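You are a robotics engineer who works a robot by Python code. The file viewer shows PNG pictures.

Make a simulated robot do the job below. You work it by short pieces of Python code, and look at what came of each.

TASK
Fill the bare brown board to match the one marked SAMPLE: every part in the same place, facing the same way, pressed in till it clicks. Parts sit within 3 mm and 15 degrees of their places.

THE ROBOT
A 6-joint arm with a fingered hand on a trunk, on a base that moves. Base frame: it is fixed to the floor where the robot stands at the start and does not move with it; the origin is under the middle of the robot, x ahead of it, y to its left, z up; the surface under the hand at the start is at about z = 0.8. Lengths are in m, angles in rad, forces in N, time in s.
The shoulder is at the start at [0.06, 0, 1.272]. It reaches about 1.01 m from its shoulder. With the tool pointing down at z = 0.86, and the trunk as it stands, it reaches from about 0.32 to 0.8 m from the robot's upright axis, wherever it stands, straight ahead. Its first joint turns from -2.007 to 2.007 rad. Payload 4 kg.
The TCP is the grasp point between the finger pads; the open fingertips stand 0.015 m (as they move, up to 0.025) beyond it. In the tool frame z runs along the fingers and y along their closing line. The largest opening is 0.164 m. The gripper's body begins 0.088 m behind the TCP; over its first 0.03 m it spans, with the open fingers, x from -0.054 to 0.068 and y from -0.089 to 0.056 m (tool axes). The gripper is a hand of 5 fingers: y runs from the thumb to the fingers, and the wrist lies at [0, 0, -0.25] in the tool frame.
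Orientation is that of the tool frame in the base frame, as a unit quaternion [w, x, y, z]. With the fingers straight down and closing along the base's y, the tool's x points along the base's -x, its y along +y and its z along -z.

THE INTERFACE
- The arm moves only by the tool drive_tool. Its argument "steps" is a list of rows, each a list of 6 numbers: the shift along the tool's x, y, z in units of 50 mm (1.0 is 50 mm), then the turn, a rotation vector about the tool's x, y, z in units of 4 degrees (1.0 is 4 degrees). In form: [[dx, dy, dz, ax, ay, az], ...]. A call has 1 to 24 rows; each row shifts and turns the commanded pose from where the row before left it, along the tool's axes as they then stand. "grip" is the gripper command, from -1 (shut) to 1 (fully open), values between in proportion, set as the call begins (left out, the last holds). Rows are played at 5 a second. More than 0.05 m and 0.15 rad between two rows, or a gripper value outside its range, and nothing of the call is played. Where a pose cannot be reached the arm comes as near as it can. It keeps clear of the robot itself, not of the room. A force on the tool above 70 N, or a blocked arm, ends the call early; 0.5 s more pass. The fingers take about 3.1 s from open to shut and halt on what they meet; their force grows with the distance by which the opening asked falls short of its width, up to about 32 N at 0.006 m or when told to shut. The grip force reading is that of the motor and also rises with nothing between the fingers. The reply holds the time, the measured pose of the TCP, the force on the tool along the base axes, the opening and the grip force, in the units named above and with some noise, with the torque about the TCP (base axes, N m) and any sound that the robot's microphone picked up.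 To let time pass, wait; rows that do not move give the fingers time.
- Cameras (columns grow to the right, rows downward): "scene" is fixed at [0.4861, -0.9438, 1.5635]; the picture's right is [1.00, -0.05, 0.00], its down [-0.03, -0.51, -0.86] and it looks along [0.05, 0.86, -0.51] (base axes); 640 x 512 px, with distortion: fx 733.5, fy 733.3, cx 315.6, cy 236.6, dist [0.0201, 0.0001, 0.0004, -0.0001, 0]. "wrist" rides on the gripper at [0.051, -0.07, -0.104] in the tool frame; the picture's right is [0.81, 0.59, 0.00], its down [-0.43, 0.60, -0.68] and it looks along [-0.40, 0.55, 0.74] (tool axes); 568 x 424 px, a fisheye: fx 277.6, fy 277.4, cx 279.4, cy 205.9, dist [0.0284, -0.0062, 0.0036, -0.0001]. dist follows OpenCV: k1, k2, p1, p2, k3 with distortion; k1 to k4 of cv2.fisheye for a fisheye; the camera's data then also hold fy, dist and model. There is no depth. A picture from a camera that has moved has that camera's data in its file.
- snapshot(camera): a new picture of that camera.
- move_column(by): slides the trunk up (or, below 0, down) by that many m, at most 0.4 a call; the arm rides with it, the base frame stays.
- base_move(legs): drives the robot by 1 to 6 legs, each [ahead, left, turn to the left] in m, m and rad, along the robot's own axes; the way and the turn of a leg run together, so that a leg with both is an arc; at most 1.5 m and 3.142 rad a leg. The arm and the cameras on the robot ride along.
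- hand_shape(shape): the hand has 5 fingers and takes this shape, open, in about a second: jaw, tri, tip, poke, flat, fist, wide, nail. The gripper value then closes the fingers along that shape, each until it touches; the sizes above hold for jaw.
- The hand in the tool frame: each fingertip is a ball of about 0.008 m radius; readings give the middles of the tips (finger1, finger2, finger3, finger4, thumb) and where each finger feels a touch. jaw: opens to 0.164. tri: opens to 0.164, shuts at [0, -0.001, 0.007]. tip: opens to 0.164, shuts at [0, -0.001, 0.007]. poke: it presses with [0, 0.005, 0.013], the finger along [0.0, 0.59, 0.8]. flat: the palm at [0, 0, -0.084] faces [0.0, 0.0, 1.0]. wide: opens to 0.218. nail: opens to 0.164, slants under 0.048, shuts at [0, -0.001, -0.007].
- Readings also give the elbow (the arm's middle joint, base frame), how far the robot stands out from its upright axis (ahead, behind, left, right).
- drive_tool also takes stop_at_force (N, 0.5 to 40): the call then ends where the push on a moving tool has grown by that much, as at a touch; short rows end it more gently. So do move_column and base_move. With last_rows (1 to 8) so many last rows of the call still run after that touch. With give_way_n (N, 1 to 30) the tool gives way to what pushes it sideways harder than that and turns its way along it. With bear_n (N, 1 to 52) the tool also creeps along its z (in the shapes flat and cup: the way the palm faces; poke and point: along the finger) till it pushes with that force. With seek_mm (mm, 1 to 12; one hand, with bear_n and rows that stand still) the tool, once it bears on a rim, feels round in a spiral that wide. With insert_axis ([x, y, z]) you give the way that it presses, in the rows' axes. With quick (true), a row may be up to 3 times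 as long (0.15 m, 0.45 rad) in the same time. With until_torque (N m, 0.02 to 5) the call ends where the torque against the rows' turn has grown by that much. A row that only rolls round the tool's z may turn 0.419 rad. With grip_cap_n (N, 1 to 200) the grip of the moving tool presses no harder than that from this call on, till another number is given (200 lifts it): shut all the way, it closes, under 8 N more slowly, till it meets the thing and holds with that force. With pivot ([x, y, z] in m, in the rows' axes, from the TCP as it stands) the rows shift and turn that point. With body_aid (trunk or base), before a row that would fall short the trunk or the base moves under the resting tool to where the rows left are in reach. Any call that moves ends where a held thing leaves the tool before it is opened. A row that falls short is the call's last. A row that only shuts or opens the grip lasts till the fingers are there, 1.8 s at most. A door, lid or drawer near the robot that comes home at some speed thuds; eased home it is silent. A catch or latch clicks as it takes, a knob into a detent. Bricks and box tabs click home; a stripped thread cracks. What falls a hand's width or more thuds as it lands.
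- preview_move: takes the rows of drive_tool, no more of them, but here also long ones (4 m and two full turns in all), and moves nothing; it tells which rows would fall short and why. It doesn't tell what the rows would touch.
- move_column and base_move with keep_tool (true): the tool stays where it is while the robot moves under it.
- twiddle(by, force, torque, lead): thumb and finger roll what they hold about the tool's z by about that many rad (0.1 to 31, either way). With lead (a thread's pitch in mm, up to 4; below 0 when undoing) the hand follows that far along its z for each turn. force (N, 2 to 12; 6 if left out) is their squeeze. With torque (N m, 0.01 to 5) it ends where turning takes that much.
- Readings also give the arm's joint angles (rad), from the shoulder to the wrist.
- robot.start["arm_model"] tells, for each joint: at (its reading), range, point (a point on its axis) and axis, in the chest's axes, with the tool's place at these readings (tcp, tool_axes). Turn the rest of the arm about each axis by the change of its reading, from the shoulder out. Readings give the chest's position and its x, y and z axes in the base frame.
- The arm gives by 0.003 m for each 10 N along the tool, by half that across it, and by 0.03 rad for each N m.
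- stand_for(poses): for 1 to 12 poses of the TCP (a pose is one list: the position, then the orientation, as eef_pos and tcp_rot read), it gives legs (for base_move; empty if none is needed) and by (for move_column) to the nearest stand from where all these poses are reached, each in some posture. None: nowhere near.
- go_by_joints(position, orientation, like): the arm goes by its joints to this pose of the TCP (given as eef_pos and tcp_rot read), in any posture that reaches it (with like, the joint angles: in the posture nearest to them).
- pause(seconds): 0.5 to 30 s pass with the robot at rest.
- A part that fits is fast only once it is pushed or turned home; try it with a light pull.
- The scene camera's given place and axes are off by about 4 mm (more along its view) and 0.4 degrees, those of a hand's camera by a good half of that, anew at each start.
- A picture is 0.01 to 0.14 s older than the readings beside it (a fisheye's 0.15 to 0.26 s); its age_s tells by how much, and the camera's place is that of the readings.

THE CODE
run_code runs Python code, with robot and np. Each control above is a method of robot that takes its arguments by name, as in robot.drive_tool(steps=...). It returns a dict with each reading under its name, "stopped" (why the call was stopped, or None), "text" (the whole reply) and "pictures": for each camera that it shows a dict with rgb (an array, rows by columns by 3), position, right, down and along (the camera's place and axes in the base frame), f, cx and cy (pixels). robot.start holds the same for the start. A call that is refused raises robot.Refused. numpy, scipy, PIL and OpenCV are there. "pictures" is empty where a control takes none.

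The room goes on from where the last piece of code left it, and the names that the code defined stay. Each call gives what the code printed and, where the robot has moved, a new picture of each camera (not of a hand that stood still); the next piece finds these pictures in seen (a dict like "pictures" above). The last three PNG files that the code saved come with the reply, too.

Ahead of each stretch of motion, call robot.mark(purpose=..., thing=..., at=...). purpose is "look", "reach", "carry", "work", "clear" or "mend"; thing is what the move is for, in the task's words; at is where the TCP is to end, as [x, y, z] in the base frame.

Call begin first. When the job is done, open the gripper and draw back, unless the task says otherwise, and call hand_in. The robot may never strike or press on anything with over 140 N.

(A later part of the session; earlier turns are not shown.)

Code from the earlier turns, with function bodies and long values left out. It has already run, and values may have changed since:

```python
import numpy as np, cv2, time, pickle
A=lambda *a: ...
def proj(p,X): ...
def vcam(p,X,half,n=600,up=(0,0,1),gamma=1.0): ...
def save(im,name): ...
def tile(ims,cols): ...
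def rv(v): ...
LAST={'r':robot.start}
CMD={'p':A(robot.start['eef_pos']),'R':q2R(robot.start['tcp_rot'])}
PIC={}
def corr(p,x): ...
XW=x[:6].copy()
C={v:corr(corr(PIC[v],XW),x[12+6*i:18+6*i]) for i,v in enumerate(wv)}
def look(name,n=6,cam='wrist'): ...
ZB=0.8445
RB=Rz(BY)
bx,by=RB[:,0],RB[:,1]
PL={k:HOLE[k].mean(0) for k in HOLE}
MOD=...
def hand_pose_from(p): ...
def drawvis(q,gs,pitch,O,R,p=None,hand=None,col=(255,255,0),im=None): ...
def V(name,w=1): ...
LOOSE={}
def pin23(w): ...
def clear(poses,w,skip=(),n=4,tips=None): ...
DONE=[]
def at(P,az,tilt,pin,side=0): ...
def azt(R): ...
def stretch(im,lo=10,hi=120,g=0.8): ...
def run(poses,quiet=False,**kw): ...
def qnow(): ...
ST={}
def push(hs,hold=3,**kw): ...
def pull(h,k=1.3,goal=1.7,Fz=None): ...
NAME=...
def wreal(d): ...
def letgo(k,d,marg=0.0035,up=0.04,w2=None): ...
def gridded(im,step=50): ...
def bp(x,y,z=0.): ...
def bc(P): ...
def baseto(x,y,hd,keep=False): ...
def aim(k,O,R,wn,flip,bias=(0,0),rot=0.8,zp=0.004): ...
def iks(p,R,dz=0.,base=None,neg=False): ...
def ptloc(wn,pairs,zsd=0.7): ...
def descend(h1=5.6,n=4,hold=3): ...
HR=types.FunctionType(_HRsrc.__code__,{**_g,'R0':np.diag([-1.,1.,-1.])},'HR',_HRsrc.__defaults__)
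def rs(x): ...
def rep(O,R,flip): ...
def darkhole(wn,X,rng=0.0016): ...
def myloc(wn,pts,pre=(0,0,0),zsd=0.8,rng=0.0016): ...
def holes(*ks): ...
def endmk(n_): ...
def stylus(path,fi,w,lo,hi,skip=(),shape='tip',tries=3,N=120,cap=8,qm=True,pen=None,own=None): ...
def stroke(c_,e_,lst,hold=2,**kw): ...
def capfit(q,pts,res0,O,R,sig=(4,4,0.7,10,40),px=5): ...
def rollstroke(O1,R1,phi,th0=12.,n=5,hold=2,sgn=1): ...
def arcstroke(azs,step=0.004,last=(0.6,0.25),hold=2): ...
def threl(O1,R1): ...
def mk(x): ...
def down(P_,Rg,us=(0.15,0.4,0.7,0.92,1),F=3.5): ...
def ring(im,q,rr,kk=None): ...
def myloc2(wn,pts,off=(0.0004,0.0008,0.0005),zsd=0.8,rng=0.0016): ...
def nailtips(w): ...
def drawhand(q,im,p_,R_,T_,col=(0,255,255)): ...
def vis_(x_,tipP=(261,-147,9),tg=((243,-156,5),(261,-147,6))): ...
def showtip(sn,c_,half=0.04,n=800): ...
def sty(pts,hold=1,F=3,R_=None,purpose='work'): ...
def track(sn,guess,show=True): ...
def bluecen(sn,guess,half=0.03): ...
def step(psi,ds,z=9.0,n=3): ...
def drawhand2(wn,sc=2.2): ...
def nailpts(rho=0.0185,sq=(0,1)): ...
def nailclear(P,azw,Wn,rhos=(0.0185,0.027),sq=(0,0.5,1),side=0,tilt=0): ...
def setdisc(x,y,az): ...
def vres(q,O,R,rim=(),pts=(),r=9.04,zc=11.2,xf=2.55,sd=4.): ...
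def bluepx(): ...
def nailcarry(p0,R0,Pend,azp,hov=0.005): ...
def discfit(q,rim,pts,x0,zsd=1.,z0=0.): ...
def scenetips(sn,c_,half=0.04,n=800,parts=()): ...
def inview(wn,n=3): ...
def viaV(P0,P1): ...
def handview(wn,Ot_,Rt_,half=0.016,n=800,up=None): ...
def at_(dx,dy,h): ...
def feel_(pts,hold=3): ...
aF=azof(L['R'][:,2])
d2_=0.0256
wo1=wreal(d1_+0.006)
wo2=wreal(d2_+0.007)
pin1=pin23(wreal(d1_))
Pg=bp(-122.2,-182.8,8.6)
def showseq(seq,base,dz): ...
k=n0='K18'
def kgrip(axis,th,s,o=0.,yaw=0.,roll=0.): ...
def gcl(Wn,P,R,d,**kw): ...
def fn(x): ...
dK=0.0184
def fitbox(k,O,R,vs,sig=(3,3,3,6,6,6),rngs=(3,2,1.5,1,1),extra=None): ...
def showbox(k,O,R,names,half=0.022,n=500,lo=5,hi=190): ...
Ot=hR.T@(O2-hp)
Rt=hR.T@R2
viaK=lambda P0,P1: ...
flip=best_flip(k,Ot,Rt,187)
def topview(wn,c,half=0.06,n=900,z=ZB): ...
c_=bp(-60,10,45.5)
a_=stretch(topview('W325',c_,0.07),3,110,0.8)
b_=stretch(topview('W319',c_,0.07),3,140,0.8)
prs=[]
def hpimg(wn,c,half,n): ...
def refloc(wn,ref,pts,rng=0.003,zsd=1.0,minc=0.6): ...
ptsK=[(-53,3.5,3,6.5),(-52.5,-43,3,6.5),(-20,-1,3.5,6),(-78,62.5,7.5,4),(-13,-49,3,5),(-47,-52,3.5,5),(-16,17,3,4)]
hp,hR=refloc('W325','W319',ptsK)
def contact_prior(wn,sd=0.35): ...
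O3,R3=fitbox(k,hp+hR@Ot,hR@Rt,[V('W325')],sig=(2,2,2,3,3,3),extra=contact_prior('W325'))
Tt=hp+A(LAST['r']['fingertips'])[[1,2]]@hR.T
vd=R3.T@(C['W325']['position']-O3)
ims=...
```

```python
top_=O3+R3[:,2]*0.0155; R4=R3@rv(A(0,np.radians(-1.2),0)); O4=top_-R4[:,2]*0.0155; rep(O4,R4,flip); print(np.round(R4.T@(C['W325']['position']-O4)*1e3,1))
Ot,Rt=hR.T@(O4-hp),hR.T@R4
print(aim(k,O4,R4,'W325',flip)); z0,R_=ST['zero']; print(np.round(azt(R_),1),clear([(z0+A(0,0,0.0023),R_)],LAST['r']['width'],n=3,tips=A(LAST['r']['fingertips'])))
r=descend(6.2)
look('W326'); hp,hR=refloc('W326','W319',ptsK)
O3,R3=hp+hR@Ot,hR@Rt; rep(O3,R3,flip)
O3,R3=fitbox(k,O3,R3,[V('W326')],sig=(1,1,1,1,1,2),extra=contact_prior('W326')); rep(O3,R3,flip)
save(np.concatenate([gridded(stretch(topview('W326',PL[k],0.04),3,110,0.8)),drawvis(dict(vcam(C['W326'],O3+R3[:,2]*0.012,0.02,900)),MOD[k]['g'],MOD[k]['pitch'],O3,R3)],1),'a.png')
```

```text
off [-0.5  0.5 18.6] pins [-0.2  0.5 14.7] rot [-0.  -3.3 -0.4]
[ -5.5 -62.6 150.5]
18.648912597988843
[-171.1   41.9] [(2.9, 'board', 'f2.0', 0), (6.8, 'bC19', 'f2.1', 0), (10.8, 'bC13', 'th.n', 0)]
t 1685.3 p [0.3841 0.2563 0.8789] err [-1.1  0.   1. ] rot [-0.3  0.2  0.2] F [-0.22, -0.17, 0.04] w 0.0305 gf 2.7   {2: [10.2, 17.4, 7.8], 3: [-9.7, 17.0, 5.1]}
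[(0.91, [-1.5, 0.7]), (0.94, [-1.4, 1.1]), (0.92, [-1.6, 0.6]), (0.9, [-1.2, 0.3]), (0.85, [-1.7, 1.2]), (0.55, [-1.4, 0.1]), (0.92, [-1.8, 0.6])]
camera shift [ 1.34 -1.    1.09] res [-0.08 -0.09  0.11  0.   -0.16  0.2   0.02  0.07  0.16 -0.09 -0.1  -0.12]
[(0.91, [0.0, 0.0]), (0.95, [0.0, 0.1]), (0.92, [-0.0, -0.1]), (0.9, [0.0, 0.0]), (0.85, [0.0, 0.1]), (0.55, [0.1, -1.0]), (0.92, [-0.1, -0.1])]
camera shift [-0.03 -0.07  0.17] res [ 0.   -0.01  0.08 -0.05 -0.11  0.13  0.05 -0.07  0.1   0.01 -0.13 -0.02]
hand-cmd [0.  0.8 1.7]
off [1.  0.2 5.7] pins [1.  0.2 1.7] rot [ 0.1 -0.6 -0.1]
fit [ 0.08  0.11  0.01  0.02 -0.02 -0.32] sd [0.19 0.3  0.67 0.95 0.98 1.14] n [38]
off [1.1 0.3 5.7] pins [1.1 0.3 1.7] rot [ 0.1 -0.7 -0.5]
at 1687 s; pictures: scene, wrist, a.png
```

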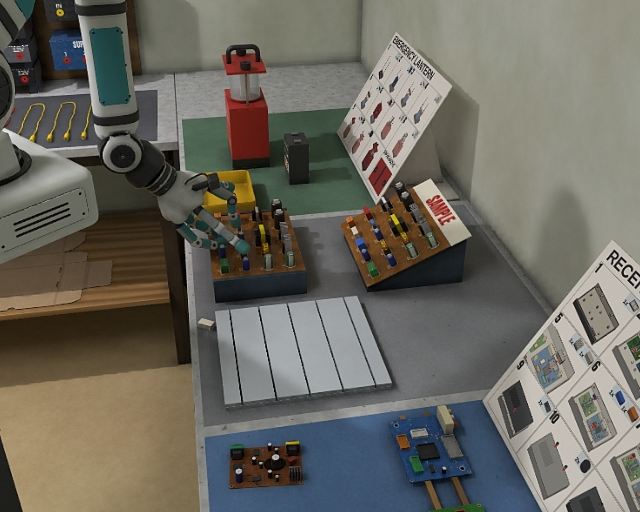

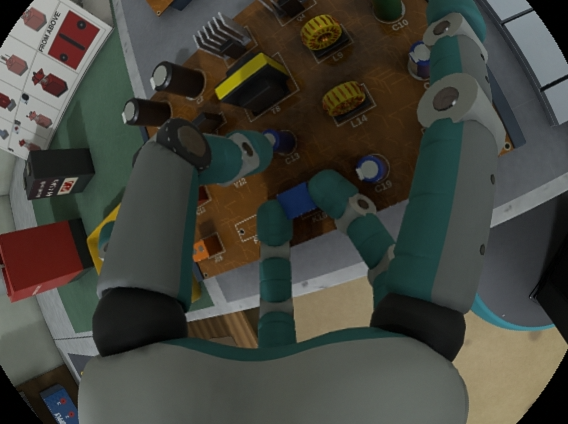

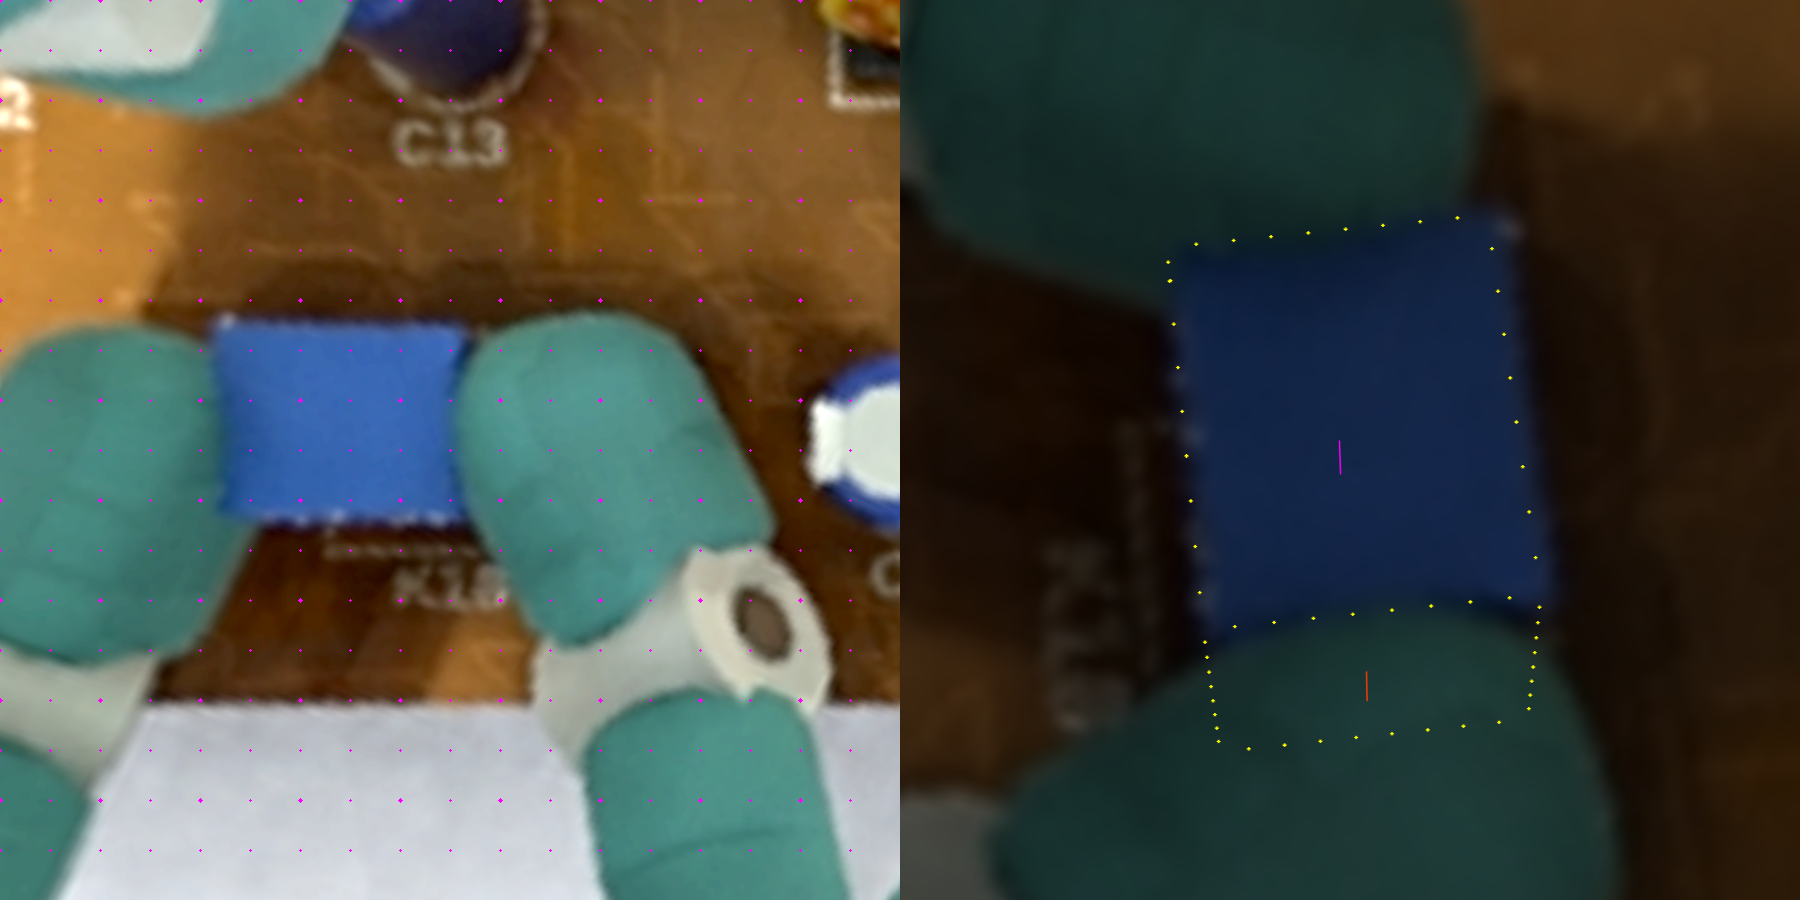

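```python
aim(k,O3,R3,'W326',flip,bias=(-0.15,0),rot=0.5); z0,R_=ST['zero']
robot.mark(purpose='work',thing=NAME[k],at=list(z0))
r=push([5.4,5.0],hold=2)
look('W327',4); hp,hR=refloc('W327','W319',ptsK); O3,R3=hp+hR@Ot,hR@Rt; rep(O3,R3,flip)
```

```text
t 1688.4 p [0.3808 0.2553 0.8784] err [-3.4 -0.6  1.2] rot [-0.1  0.4  0.4] F [-0.05, -0.09, 0.49] w 0.0305 gf 2.8   {2: [9.8, 17.5, 6.4], 3: [-8.8, 17.1, 5.6]}
[(0.92, [-2.5, 1.0]), (0.95, [-2.5, 1.2]), (0.94, [-2.7, 1.0]), (0.92, [-2.4, 0.7]), (0.85, [-2.6, 1.2]), (0.51, [-2.4, 0.3]), (0.92, [-2.8, 0.9])]
camera shift [ 2.52 -0.94  0.62] res [ 0.03  0.02  0.06  0.01 -0.04 -0.06 -0.04  0.05  0.07  0.1  -0.12 -0.15]
[(0.92, [0.0, 0.0]), (0.96, [0.0, 0.1]), (0.94, [0.0, 0.0]), (0.92, [-0.0, -0.1]), (0.85, [0.1, -0.0]), (0.51, [0.1, -1.0]), (0.92, [-0.1, 0.0])]
camera shift [-0.02 -0.05  0.09] res [-0.02 -0.01  0.09 -0.07 -0.01  0.02 -0.09  0.    0.03  0.18 -0.05 -0.11]
hand-cmd [-0.3  0.6  1.7]
off [-0.7 -0.3  5. ] pins [-0.6 -0.3  1. ] rot [ 0.  -0.2  0.4]
at 1690 s; pictures: scene, wrist
```

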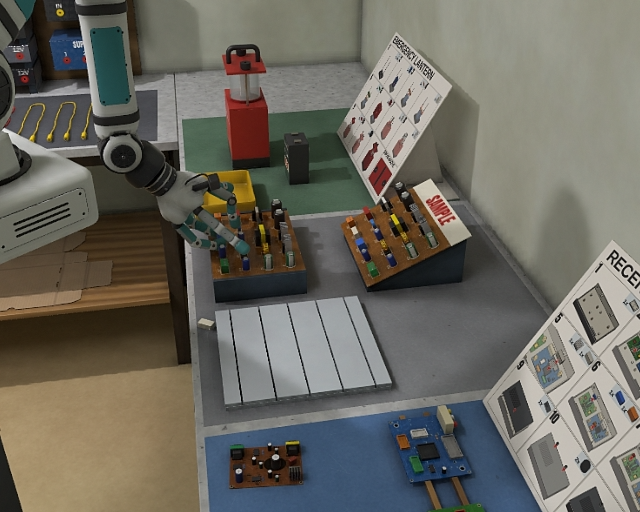

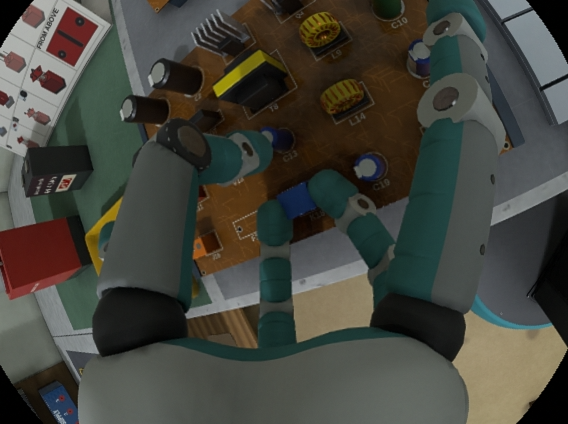

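```python
z0=z0+RB@A(0.3,0.15,0)/1e3; ST['zero']=(z0,R_)
r=push([4.2,3.0,1.7]); print(np.round(RB.T@A(r['mean force']),2),r.get('heard'),r.get('touch'))
```

```text
t 1693.0 p [0.3818 0.2562 0.873 ] err [-2.7  0.1 -0.9] rot [-0.1  0.4  0.4] F [-0.17, -0.56, 1.57] w 0.0309 gf 2.6   {2: [10.5, 17.1, 6.9], 3: [-8.1, 16.8, 5.6]}
[-0.24 -0.54  1.57] None [None, [0.0105, 0.0171, 0.0069], [-0.0081, 0.0168, 0.0056], None, None]
at 1693 s; pictures: scene, wrist
```

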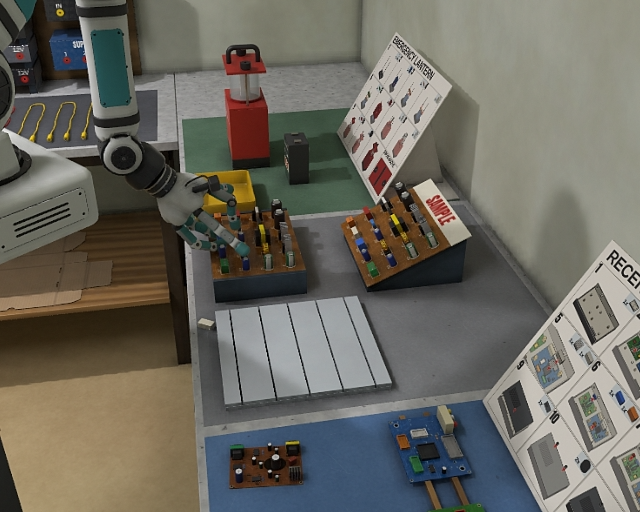

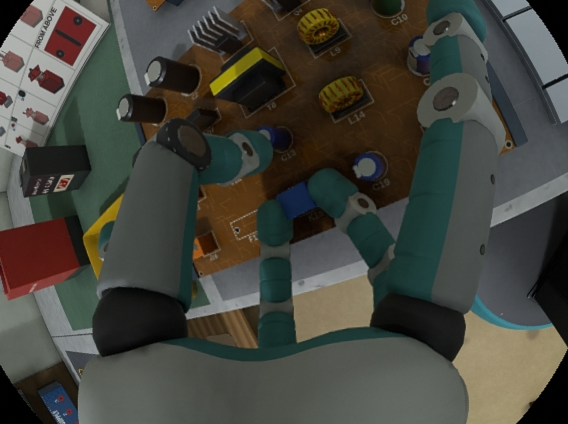

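```python
look('W328',5); look('S161',5,'scene'); hp,hR=refloc('W328','W319',ptsK); O3,R3=hp+hR@Ot,hR@Rt; rep(O3,R3,flip); print(np.round(A(LAST['r']['fingertips'])[[1,2,4]]*1e3,1).tolist())
O5,R5=fitbox(k,O3,R3,[V('W328')],sig=(1,1,1.5,3,3,2),extra=contact_prior('W328')); rep(O5,R5,flip)
ims=[]
for wn in ('W327','W328'):
    h_,R_h=hand_pose_from(C[wn]); Ow=h_+R_h@Ot; Rw=R_h@Rt
    q=vcam(C[wn],Ow+Rw[:,2]*0.012,0.018,700); q['rgb']=stretch(q['rgb'],5,110,0.75); ims+=[drawvis(q,MOD[k]['g'],MOD[k]['pitch'],Ow,Rw)]
q=vcam(C['S161'],O5+R5[:,2]*0.008,0.025,700); q['rgb']=stretch(q['rgb'],5,150,0.75); ims+=[q['rgb'],drawvis(q,MOD[k]['g'],MOD[k]['pitch'],O5,R5)]
save(tile(ims,2),'a.png')
```

```text
[(0.89, [-0.9, 0.8]), (0.94, [-0.9, 1.4]), (0.93, [-1.3, 0.8]), (0.89, [-0.7, -0.1]), (0.86, [-1.3, 1.5]), (0.54, [-0.9, 0.3]), (0.95, [-1.5, 0.6])]
camera shift [ 0.75 -1.43  1.72] res [ 0.01  0.04  0.14 -0.01 -0.07  0.05 -0.28  0.04  0.21  0.02 -0.15 -0.16]
[(0.89, [0.0, 0.0]), (0.94, [0.0, 0.0]), (0.94, [0.1, -0.0]), (0.88, [-0.1, -0.2]), (0.87, [0.1, 0.1]), (0.54, [0.1, -1.1]), (0.95, [-0.1, -0.1])]
camera shift [-0.03 -0.03  0.11] res [ 0.02 -0.04 -0.03 -0.01  0.09  0.13 -0.22 -0.11  0.22  0.08 -0.13 -0.06]
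hand-cmd [-0.9  0.8  1.5]
off [-0.9 -0.   1.4] pins [-0.9 -0.  -2.6] rot [ 0.  -0.2  0.4]
[[16.4, 16.3, 5.9], [-14.8, 16.9, 5.6], [-0.1, -19.7, 4.5]]
fit [ 0.47 -0.46  1.41 -0.5  -0.12  1.72] sd [0.11 0.36 0.76 2.03 0.82 0.84] n [48]
off [-0.5 -0.6  2.9] pins [-0.4 -0.6 -1.1] rot [-0.5 -0.3  2.2]
at 1698 s; pictures: a.png
```

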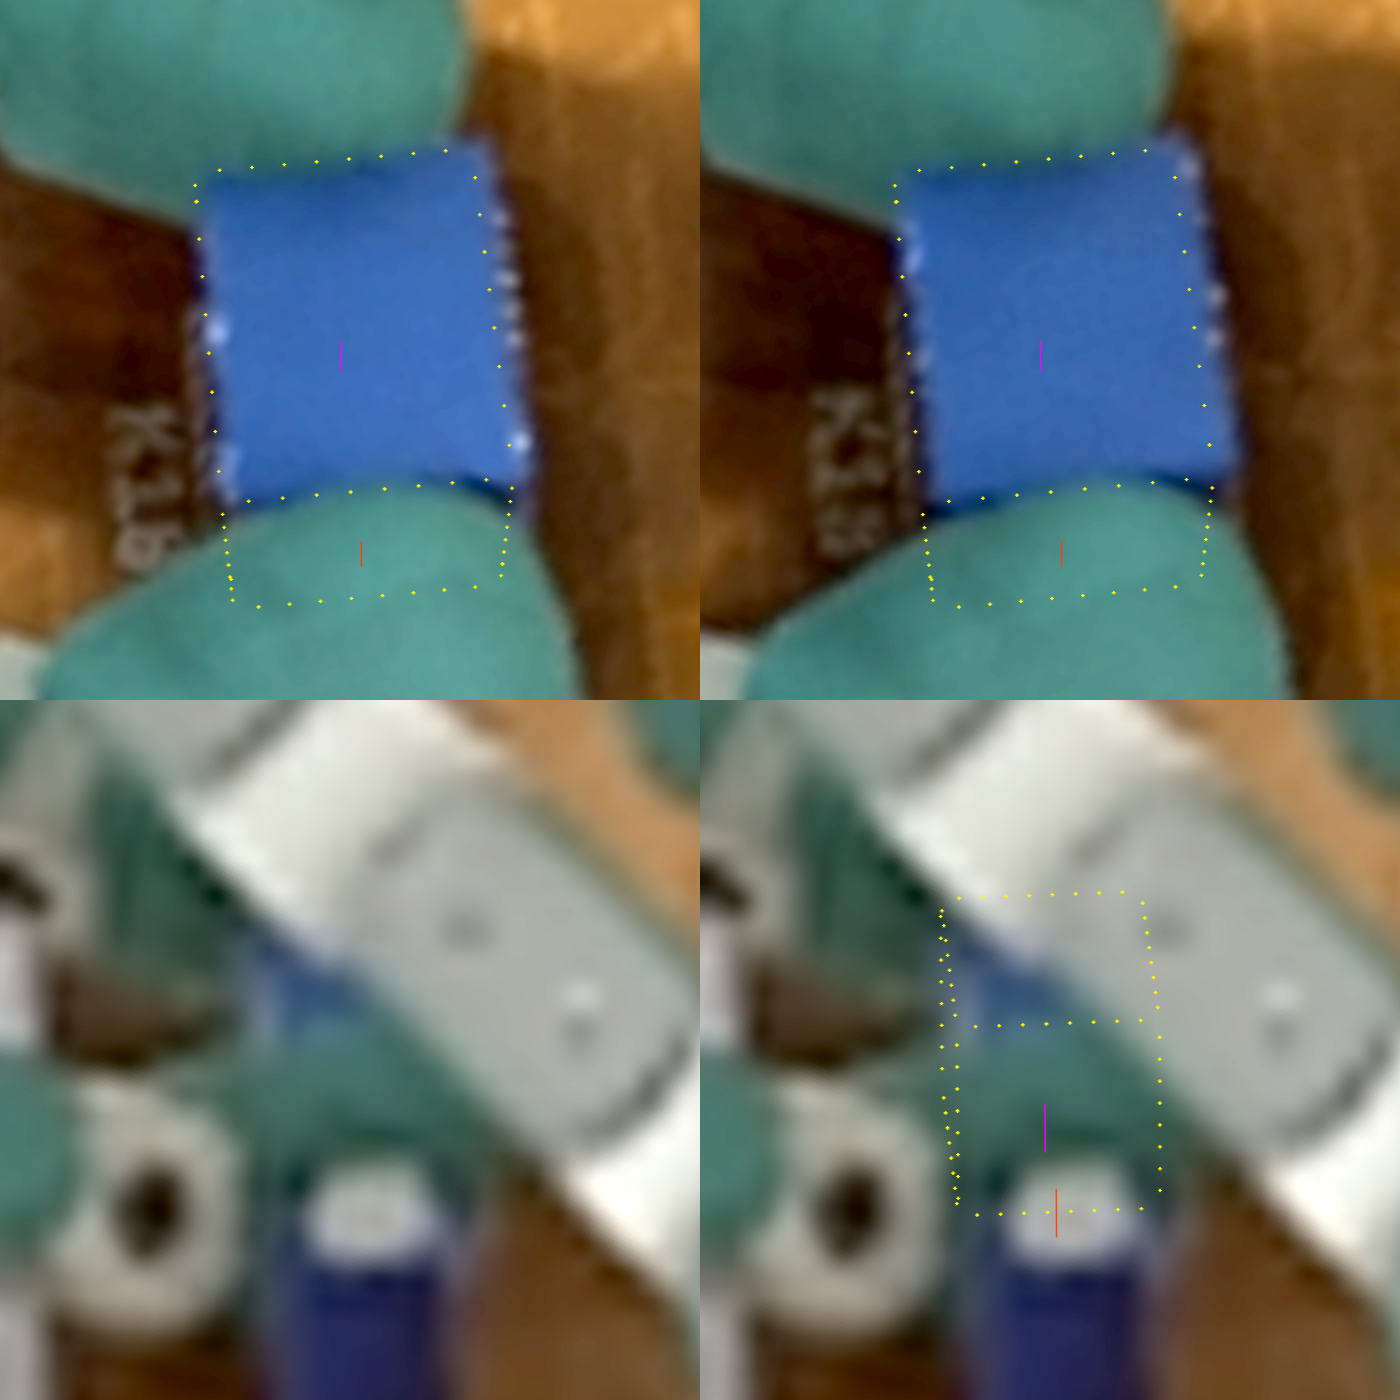

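```python
robot.mark(purpose='work',thing=NAME[k],at=list(z0))
F=feel_([(0.1,-0.5,2.0),(0.2,-0.9,1.9)]); print(np.round(A(LAST['r']['fingertips'])[[1,2,4]]*1e3,1).tolist(),LAST['r']['touch'])
```

```text
(0.2, -0.9, 1.9) F [-0.39  0.04  0.31] None w 0.0309
[[16.1, 17.1, 6.3], [-15.6, 16.9, 6.0], [-0.1, -19.7, 4.5]] [None, [0.0102, 0.0168, 0.0071], [-0.0092, 0.0171, 0.006], None, None]
at 1699 s; pictures: scene, wrist
```

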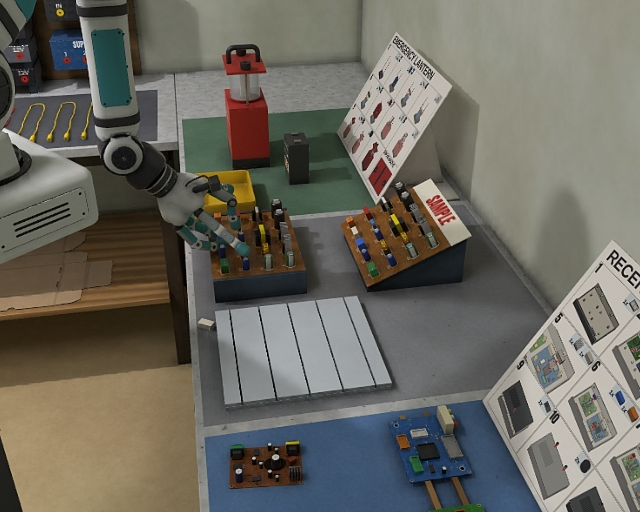

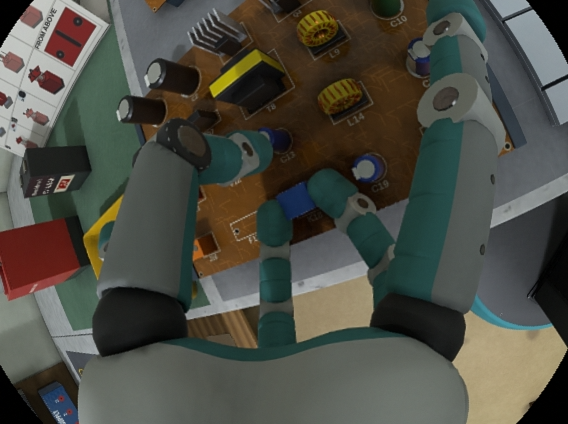

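```python
z0=z0+RB@A(-0.1,-0.9,0)/1e3; ST['zero']=(z0,R_)
r=push([0.8,-0.3,-1.3,-2.2]); print(np.round(RB.T@A(r['mean force']),2),r.get('heard'),np.round(A(r['fingertips'])[[1,2,4]]*1e3,1).tolist())
```

```text
t 1702.8 p [0.3812 0.2551 0.8719] err [-3.3 -0.1  1.9] rot [-0.2  0.3  0.5] F [-0.26, -0.6, 3.65] w 0.0305 gf 3.3  HEARD snap {2: [11.0, 16.6, 6.4], 3: [-9.4, 16.6, 5.1]}
[-0.33 -0.56  3.65] snap [[15.3, 15.5, 6.1], [-15.6, 15.6, 5.6], [-0.1, -19.7, 4.5]]
at 1703 s; pictures: scene, wrist
```

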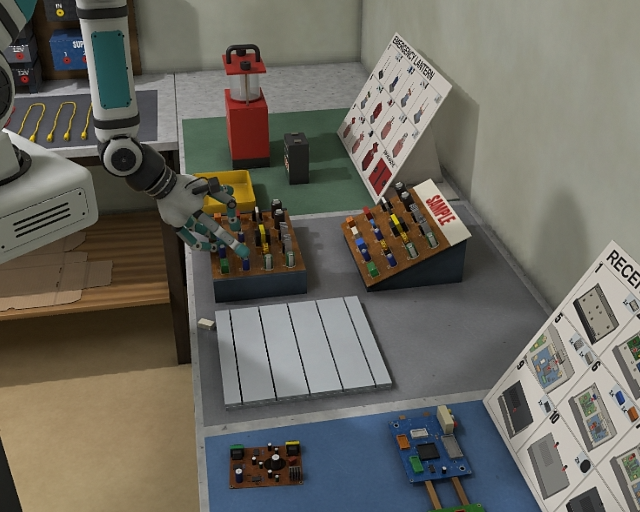

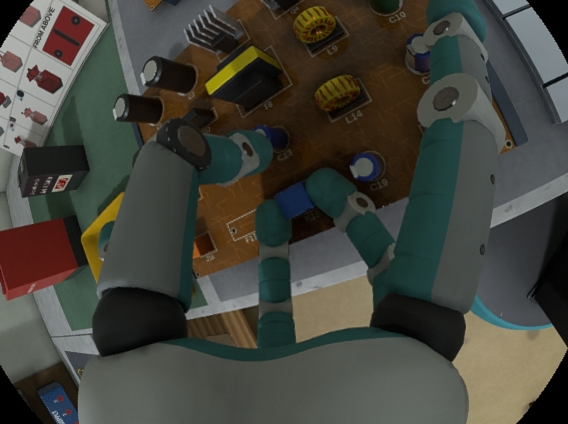

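```python
ok=pull(-2.2,1.3,Fz=3.65); print(ok)
```

```text
t 1705.8 p [0.3825 0.2546 0.8738] err [-2.  -0.6 -0.2] rot [-0.1  0.4  0.4] F [-0.34, 0.24, 0.35] w 0.0305 gf 3.2   {2: [8.9, 17.4, 7.2], 3: [-9.5, 17.6, 6.1]}
t 1706.9 p [0.3825 0.2554 0.8758] err [-2.   0.2  0.3] rot [-0.1  0.4  0.4] F [0.59, 0.03, -2.54] w 0.0307 gf 2.3   {2: [9.8, 17.9, 6.5], 3: [-9.1, 17.9, 6.2]}
  holds at 2.5 N
True
at 1707 s; pictures: scene, wrist
```

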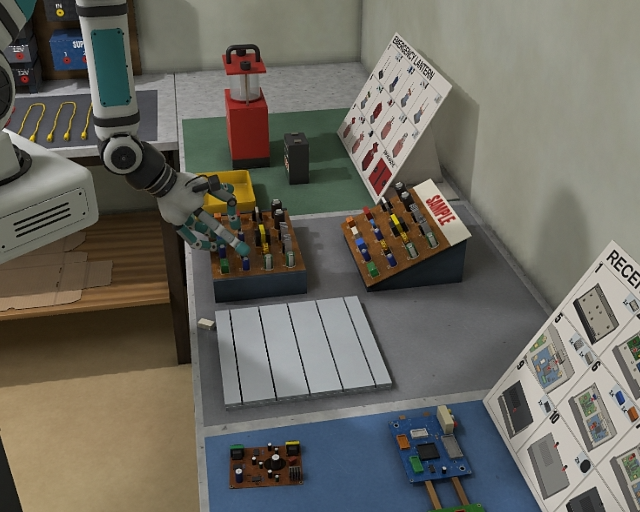

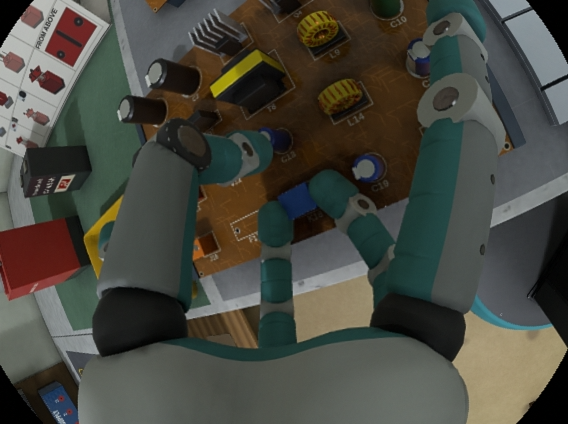

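```python
r=letgo(k,dK,0.003,up=0.03); print(r['stopped'],DONE,len(DONE),np.round(qnow(),2))
look('W329'); hp,hR=refloc('W329','W319',ptsK)
O5,R5=fitbox(k,PL[k],RB,[V('W329')],sig=(1,1,1.5,3,3,2)); rep(O5,R5,0); showbox(k,PL[k],RB,['W329'],half=0.03,n=700,hi=130)
```

```text
t 1709.3 p [0.388  0.255  0.9098] err [-2.8 -0.7  0.5] rot [-0.   0.3  0.4] F [0.0, -0.4, -0.8] w 0.0482 gf 0.1   
None ['C1', 'C11', 'J20', 'J16', 'Q3', 'Q4', 'C10', 'C2', 'D7', 'C13', 'L9', 'L14', 'L6', 'T8', 'C5', 'C15', 'C19', 'V12', 'K18'] 19 [-0.39  0.79  0.    2.31 -2.19  0.71  0.09]
[(0.91, [-1.2, -0.4]), (0.96, [-1.4, 0.1]), (0.92, [-1.7, -0.4]), (0.4, [-0.9, -0.9]), (0.9, [-1.7, 0.1]), (0.55, [-1.3, -0.9]), (0.94, [-1.7, -0.6])]
camera shift [1.21 0.06 1.27] res [ 0.04  0.26  0.16 -0.11 -0.15 -0.06  0.08 -0.12 -0.21  0.03]
[(0.91, [0.2, -0.1]), (0.96, [0.0, 0.2]), (0.92, [-0.1, -0.1]), (0.4, [0.4, -0.1]), (0.9, [0.0, 0.1]), (0.55, [0.1, -1.0]), (0.94, [-0.0, -0.2])]
camera shift [-0.14 -0.14  0.54] res [ 0.02  0.17  0.11 -0.2  -0.11 -0.07  0.03  0.03 -0.09  0.09]
hand-cmd [-0.5  0.8  1.7]
fit [-0.03  0.22  0.67  0.01 -0.49  0.62] sd [0.39 0.56 1.24 2.95 2.67 1.5 ] n [21]
off [0.1 0.2 0.7] pins [ 0.1  0.2 -3.3] rot [-0.  -0.5  0.6]
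at 1709 s; pictures: scene, wrist, a.png
```

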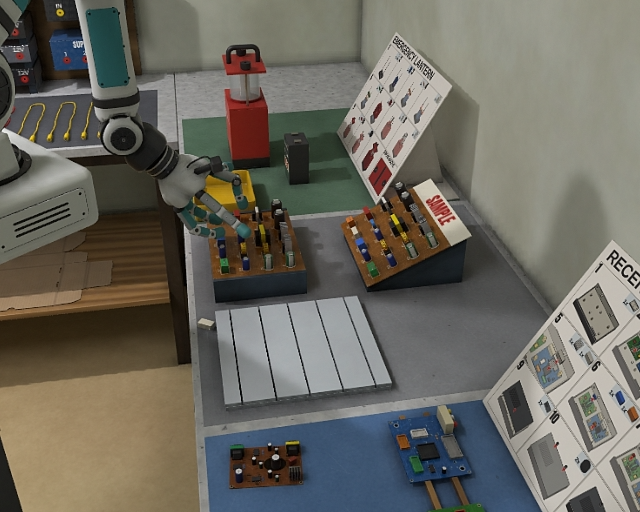

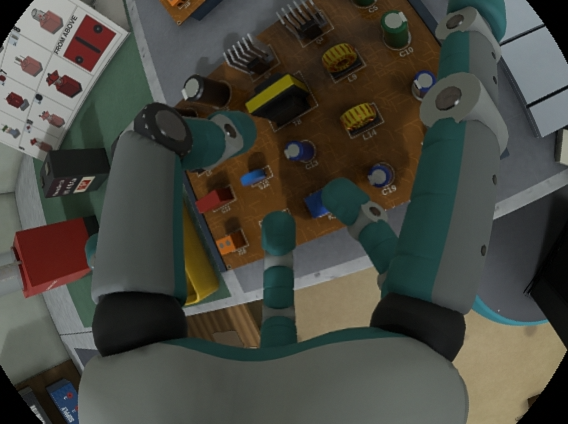

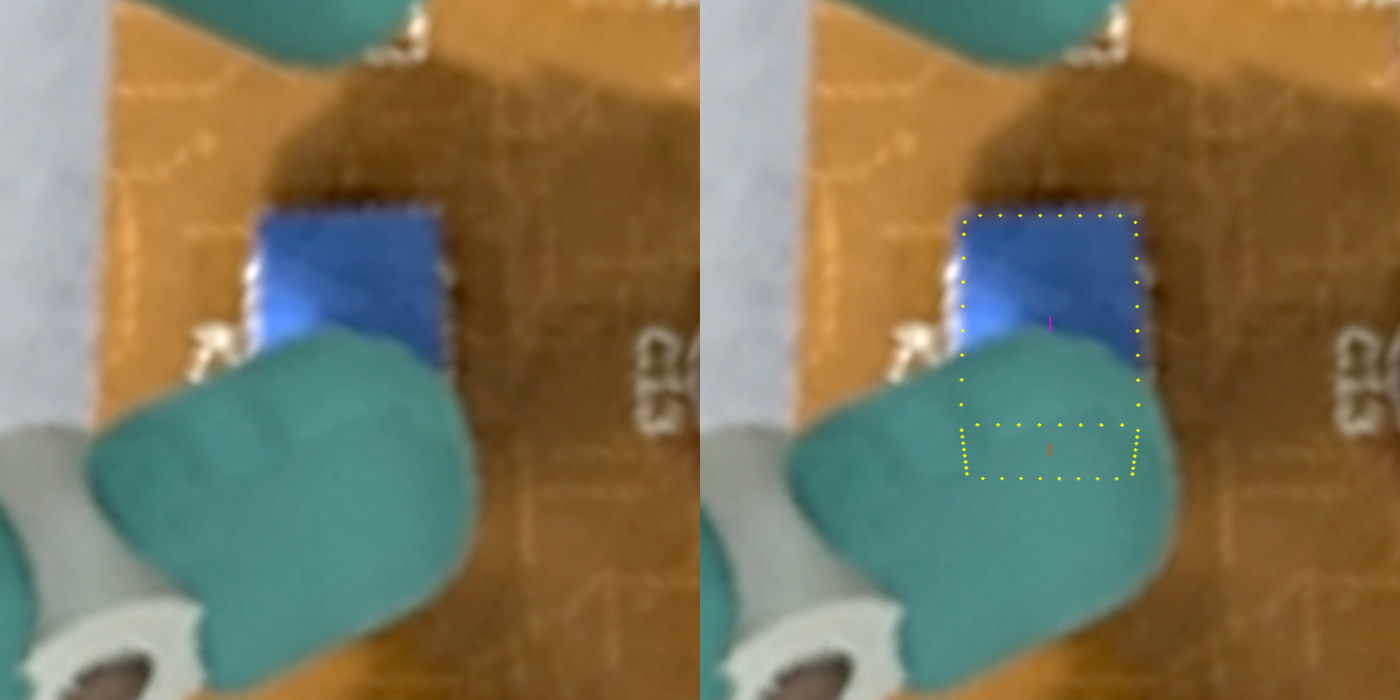

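```python
k=n0='F17'; L=LOOSE[k]; print(MOD['C11'],MOD['C13'],MOD['V12'])
Rg=HR(aF+95.4,34.6,-3); pg=Pg-Rg@pin1; OtF=Rg.T@(L['O']-pg); RtF=Rg.T@L['R']
LO=LOOSE.pop('F17'); bs=A(0,-0.1,0)
def jq(p,R,neg=False):
    q_,m_=iks(p,R,base=bs,neg=neg); return None if q_ is None else np.round(q_[3:],2).tolist()
print('pick',jq(pg,Rg))
for ped in ('J16','K18','J20'):
  for azb in (80,95,110,125,140,160,180):
    cz=bc(PL[ped]); Rp=rv(A(0,0,np.radians(azb+6.9-aF)))@LO['R']; Os=bp(cz[0]-1.5,cz[1],61.5+4.8)-Rp[:,2]*0.0067
    Rs_=Rp@RtF.T; ps_=Os-Rs_@OtF
    Pp=Os+Rp[:,2]*0.0102; p2,R2=at(Pp,azb+6.9,48,pin23(wo2))
    print(ped,azb,'set',jq(ps_,Rs_),[c[:3] for c in clear([(ps_,Rs_)],wo1,n=2)],'| A',jq(p2,R2),[c[:3] for c in clear([(p2,R2)],wo2,n=2)])
for tl in (-35,-42,-47):
    p2,R2=at(PL['F17']+A(0,0,0.0102),6.9,tl,pin23(wreal(d2_))); print('ins',tl,jq(p2,R2),np.round(iks(p2,R2)[0][3:],2),clear([(p2-A(0,0,0.001),R2)],wreal(d2_),n=4))
LOOSE['F17']=LO
```

```text
{'g': [('b', -5.2, 5.2, -12.75, 12.75, 0, 18.3)], 'pitch': np.float64(21.026034805006994)} {'g': [('c', 6.3, 0, 20.7), ('c', 4.4, 20.69, 21.3), ('b', -2.9, 2.9, 4.2, 6.5, 0.5, 21.3)], 'pitch': np.float64(5.604242004335996)} {'g': [('b', -2.4, 2.4, -5.7, 5.7, 0, 3.7), ('d', 9.08, 11.1, 5.1)], 'pitch': np.float64(8.0)}
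pick [2.22, -1.77, 0.62, 0.22]
J16 80 set [1.67, -1.24, 0.59, -0.76] [(1.4, 'bJ16', 'f2.0'), (13.0, 'board', 'f2.n')] | A None [(-0.2, 'bC11', 'f3.0'), (8.4, 'bJ16', 'f3.0')]
J16 95 set [1.78, -1.59, 0.46, -0.67] [(2.1, 'bJ16', 'f2.0'), (13.0, 'board', 'f2.n')] | A None [(2.7, 'bC11', 'f3.0'), (7.8, 'bJ16', 'f3.0')]
J16 110 set [1.86, -2.06, 0.37, -0.47] [(2.2, 'bJ16', 'f2.0'), (13.0, 'board', 'f2.n')] | A [0.58, -0.52, 1.68, -0.6] [(6.0, 'bJ16', 'f3.0'), (6.4, 'bC11', 'f3.0')]
J16 125 set [1.91, -2.65, 0.31, -0.18] [(1.5, 'bJ16', 'f2.0'), (13.0, 'board', 'f2.n')] | A [0.9, -0.65, 1.45, -0.65] [(5.0, 'bJ16', 'f3.0'), (10.4, 'bC11', 'f3.n')]
J16 140 set [1.92, 2.99, 0.3, 0.16] [(0.2, 'bJ16', 'f2.0'), (13.0, 'board', 'f2.n')] | A [1.15, -0.81, 1.24, -0.69] [(5.3, 'bJ16', 'f3.0'), (12.8, 'board', 'f2.0')]
J16 160 set [1.87, 2.17, 0.35, 0.58] [(0.6, 'bJ16', 'f2.0'), (11.3, 'bC11', 'f2.0')] | A [1.43, -1.08, 1.0, -0.67] [(6.5, 'bJ16', 'f2.0'), (12.8, 'board', 'f2.0')]
J16 180 set [1.77, 1.54, 0.48, 0.84] [(2.5, 'bJ16', 'f2.0'), (3.7, 'bC11', 'f2.1')] | A [1.67, -1.47, 0.8, -0.56] [(7.4, 'bJ16', 'f2.0'), (12.8, 'board', 'f2.0')]
K18 80 set [1.96, -1.58, 0.54, -0.44] [(0.6, 'bK18', 'f2.0'), (12.3, 'bC19', 'f2.0')] | A [0.9, -0.27, 1.64, -0.27] [(-0.6, 'bC13', 'f3.0'), (2.9, 'bV12', 'f3.1')]
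K18 95 set [2.05, -2.01, 0.48, -0.28] [(1.5, 'bK18', 'f2.0'), (7.9, 'bC19', 'f2.0')] | A [1.04, -0.41, 1.52, -0.39] [(2.7, 'bV12', 'f3.1'), (3.5, 'bC13', 'f3.0')]
K18 110 set [2.11, -2.49, 0.46, -0.11] [(1.7, 'bK18', 'f2.0'), (2.0, 'bC19', 'f2.1')] | A [1.2, -0.56, 1.38, -0.47] [(4.9, 'bK18', 'f3.0'), (7.7, 'bC13', 'f3.n')]
K18 125 set [2.14, -2.95, 0.45, 0.03] [(-2.6, 'bC19', 'f2.1'), (0.9, 'bK18', 'f2.0')] | A [1.37, -0.72, 1.23, -0.51] [(3.8, 'bK18', 'f3.0'), (12.6, 'bC13', 'f3.n')]
K18 140 set [2.14, 2.87, 0.45, 0.15] [(-2.4, 'bC19', 'f2.1'), (-0.7, 'bK18', 'f2.n')] | A [1.54, -0.91, 1.08, -0.52] [(4.3, 'bK18', 'f3.0'), (12.8, 'board', 'f2.0')]
K18 160 set [2.08, 2.24, 0.46, 0.35] [(-0.2, 'bK18', 'f2.0'), (5.2, 'bC19', 'f2.1')] | A [1.76, -1.25, 0.9, -0.46] [(5.5, 'bK18', 'f2.0'), (9.8, 'bC19', 'f2.n')]
K18 180 set [1.97, 1.64, 0.53, 0.57] [(1.6, 'bK18', 'f2.0'), (2.9, 'bL14', 'f2.1')] | A [1.95, -1.71, 0.78, -0.29] [(4.2, 'bC19', 'f2.0'), (6.7, 'bK18', 'f3.0')]
J20 80 set [2.19, -1.95, 0.55, -0.12] [(-1.2, 'bJ20', 'f2.n'), (13.0, 'board', 'f2.n')] | A [1.32, -0.33, 1.41, -0.25] [(-1.9, 'bL14', 'f3.1'), (0.9, 'bC15', 'f3.0')]
J20 95 set [2.26, -2.38, 0.56, 0.01] [(-0.7, 'bJ20', 'f2.0'), (13.0, 'board', 'f2.n')] | A [1.43, -0.48, 1.31, -0.33] [(-2.7, 'bL14', 'f3.1'), (5.1, 'bC15', 'f3.0')]
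J20 110 set [2.31, -2.78, 0.59, 0.07] [(-0.8, 'bJ20', 'f2.n'), (13.0, 'board', 'f2.n')] | A [1.55, -0.64, 1.2, -0.38] [(3.7, 'bC19', 'f3.1'), (5.4, 'bL14', 'f3.1')]
J20 125 set [2.33, 3.13, 0.6, 0.08] [(-1.8, 'bJ20', 'f2.n'), (13.0, 'board', 'f2.n')] | A [1.69, -0.83, 1.07, -0.39] [(-2.5, 'bC19', 'f3.1'), (3.2, 'bJ20', 'f3.0')]
J20 140 set [2.31, 2.75, 0.59, 0.09] [(-1.7, 'bJ20', 'f2.0'), (13.0, 'board', 'f2.n')] | A [1.84, -1.06, 0.96, -0.36] [(-4.4, 'bC19', 'f3.1'), (2.3, 'bJ20', 'f3.0')]
J20 160 set [2.23, 2.2, 0.55, 0.19] [(0.5, 'bJ20', 'f2.0'), (11.7, 'bC15', 'f2.0')] | A [2.02, -1.46, 0.84, -0.23] [(1.0, 'bC19', 'f3.1'), (3.6, 'bJ20', 'f2.0')]
J20 180 set [2.12, 1.64, 0.57, 0.38] [(2.5, 'bJ20', 'f2.0'), (5.7, 'bC15', 'f2.0')] | A [2.19, -1.97, 0.82, -0.05] [(3.9, 'bJ20', 'f2.0'), (8.4, 'bC19', 'f3.0')]
ins -35 [1.79, -1.43, 0.58, 2.59] [ 2.09 -1.82  0.58  2.99] [(0.4, 'board', 'f2.n', 0), (3.6, 'bJ16', 'f2.0', 0), (5.7, 'bK18', 'f3.0', 0), (12.5, 'table', 'th.0', 0)]
ins -42 [1.78, -1.54, 0.7, 2.73] [ 2.07 -1.84  0.72  3.07] [(0.7, 'board', 'f2.n', 0), (3.5, 'bJ16', 'f2.0', 0), (5.5, 'bK18', 'f3.1', 0), (6.7, 'table', 'th.0', 0)]
ins -47 [1.76, -1.58, 0.79, 2.8] [ 2.05 -1.84  0.81  3.12] [(1.0, 'board', 'f2.n', 0), (3.0, 'table', 'th.0', 0), (3.4, 'bJ16', 'f2.0', 0), (5.1, 'bK18', 'f3.1', 0)]
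at 1709 s; pictures: none, as the robot has not moved
```

```python
LO=LOOSE.pop('F17'); bs=A(0,0,0)
print('pick',jq(pg,Rg))
for ped in ('J16','K18'):
  for azb in (145,155,162,170,178):
    cz=bc(PL[ped]); Rp=rv(A(0,0,np.radians(azb+6.9-aF)))@LO['R']; Os=bp(cz[0],cz[1],61.5+4.8)-Rp[:,2]*0.0067
    Rs_=Rp@RtF.T; ps_=Os-Rs_@OtF
    Pp=Os+Rp[:,2]*0.0102; p2,R2=at(Pp,azb+6.9,51,pin23(wo2))
    print(ped,azb,'set',jq(ps_,Rs_,True),[c[:3] for c in clear([(ps_,Rs_)],wo1,n=2)],'| A',jq(p2,R2,True),[c[:3] for c in clear([(p2,R2)],wo2,n=2)])
for tl in (-35,-39,-42):
    p2,R2=at(PL['F17']+A(0,0,0.0102),6.9,tl,pin23(wreal(d2_))); p3,R3=at(PL['F17']+A(0,0,0.0102),6.9,tl,pin23(wreal(d2_+0.005)))
    print('ins',tl,jq(p2,R2,True),clear([(p2-A(0,0,0.001),R2)],wreal(d2_),n=4),clear([(p3,R3)],wreal(d2_+0.005),n=4))
LOOSE['F17']=LO
```

```text
pick [2.42, -2.18, 0.74, 0.54]
J16 145 set [2.17, -0.4, -0.48, -2.97] [(0.8, 'bJ16', 'f2.0'), (13.0, 'board', 'f2.n')] | A [1.62, 2.14, -1.07, 2.68] [(5.9, 'bJ16', 'f2.0'), (12.8, 'board', 'f2.0')]
J16 155 set [2.14, -0.7, -0.48, -2.89] [(1.3, 'bJ16', 'f2.0'), (11.2, 'bC11', 'f2.0')] | A [1.73, 1.96, -0.98, 2.72] [(5.8, 'bJ16', 'f2.0'), (12.8, 'board', 'f2.0')]
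J16 162 set [2.11, -0.91, -0.49, -2.82] [(2.0, 'bJ16', 'f2.0'), (9.4, 'bC11', 'f2.0')] | A [1.81, 1.83, -0.93, 2.76] [(6.0, 'bJ16', 'f2.0'), (12.8, 'board', 'f2.0')]
J16 170 set [2.07, -1.16, -0.5, -2.73] [(2.9, 'bJ16', 'f2.0'), (7.0, 'bC11', 'f2.1')] | A [1.89, 1.65, -0.88, 2.83] [(6.5, 'bJ16', 'f2.0'), (12.8, 'board', 'f2.0')]
J16 178 set [2.03, -1.39, -0.52, -2.65] [(3.7, 'bC11', 'f2.1'), (3.7, 'bJ16', 'f2.0')] | A [1.97, 1.46, -0.85, 2.9] [(7.2, 'bJ16', 'f2.0'), (12.8, 'board', 'f2.0')]
K18 145 set [2.34, -0.51, -0.61, -3.07] [(-0.5, 'bC19', 'f2.1'), (-0.2, 'bK18', 'f2.0')] | A [1.91, 1.98, -0.96, 2.87] [(4.8, 'bK18', 'f2.0'), (12.8, 'board', 'f2.0')]
K18 155 set [2.3, -0.77, -0.58, -3.03] [(0.4, 'bK18', 'f2.0'), (3.9, 'bC19', 'f2.1')] | A [2.0, 1.78, -0.91, 2.94] [(4.7, 'bK18', 'f2.0'), (10.4, 'bC19', 'f2.n')]
K18 162 set [2.27, -0.96, -0.57, -2.98] [(1.1, 'bK18', 'f2.0'), (5.8, 'bL14', 'f2.1')] | A [2.07, 1.62, -0.89, 3.0] [(5.1, 'bK18', 'f2.0'), (8.6, 'bC19', 'f2.0')]
K18 170 set [2.22, -1.19, -0.57, -2.91] [(2.0, 'bK18', 'f2.0'), (2.6, 'bL14', 'f2.1')] | A [2.14, 1.42, -0.88, 3.07] [(5.8, 'bK18', 'f2.0'), (6.3, 'bC19', 'f2.0')]
K18 178 set [2.17, -1.41, -0.57, -2.84] [(2.4, 'bL14', 'f2.1'), (2.7, 'bK18', 'f2.0')] | A [2.21, 1.22, -0.89, -3.14] [(4.1, 'bC19', 'f2.0'), (6.6, 'bK18', 'f2.0')]
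ins -35 [2.09, 1.32, -0.58, -0.15] [(0.4, 'board', 'f2.n', 0), (3.6, 'bJ16', 'f2.0', 0), (5.7, 'bK18', 'f3.0', 0), (12.5, 'table', 'th.0', 0)] [(1.4, 'board', 'f2.n', 0), (1.8, 'bJ16', 'f2.0', 0), (3.9, 'bK18', 'f3.0', 0), (9.0, 'table', 'th.0', 0)]
ins -39 [2.08, 1.3, -0.66, -0.1] [(0.6, 'board', 'f2.n', 0), (3.5, 'bJ16', 'f2.0', 0), (5.7, 'bK18', 'f3.0', 0), (9.1, 'table', 'th.0', 0)] [(1.6, 'board', 'f2.n', 0), (1.7, 'bJ16', 'f2.0', 0), (3.8, 'bK18', 'f3.0', 0), (5.3, 'table', 'th.0', 0)]
ins -42 [2.07, 1.3, -0.72, -0.07] [(0.7, 'board', 'f2.n', 0), (3.5, 'bJ16', 'f2.0', 0), (5.5, 'bK18', 'f3.1', 0), (6.7, 'table', 'th.0', 0)] [(1.6, 'bJ16', 'f2.0', 0), (1.7, 'board', 'f2.n', 0), (2.6, 'table', 'th.0', 0), (3.8, 'bK18', 'f3.0', 0)]
at 1709 s; pictures: none, as the robot has not moved
```

```python
w=LAST['r']['width']; c=clear([(CMD['p']+A(0,-0.09*u,0),CMD['R']) for u in np.linspace(0.1,1,10)],w,n=4); print(c)
if c[0][0]>6:
    robot.mark(purpose='reach',thing=NAME[k],at=list(CMD['p']+A(0,-0.09,0)))
    r=baseto(0.0627,-0.2255,45.1); print(np.round(qnow(),2),r['chest position'])
    look('W330'); look('S162',6,'scene'); print(np.round((hand_pose_from(C['W330'])[0]-CMD['p'])*1e3,1))
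    showbox(k,L['O'],L['R'],['W330','S162'],half=0.03,n=600,hi=230)
```

```text
[(11.6, 'bC19', 'f2.0', 1), (17.4, 'bJ20', 'f2.0', 6), (20.3, 'bK18', 'f3.n', 0), (28.5, 'bL14', 'f2.n', 1)]
None [0.0628, -0.2236, 0.784]
t 1710.5 p [0.3887 0.1677 0.9099] err [-2.8 -0.7  0.5] rot [0. 0. 0.] F [0.1, 0.9, 0.2] w 0.0481 gf 0.0   
[-0.39  0.79  0.    2.32 -2.19  0.7   0.08] [0.0627, -0.2209, 1.2783]
[-2.7 -0.5 -0.6]
at 1711 s; pictures: scene, wrist, a.png
```

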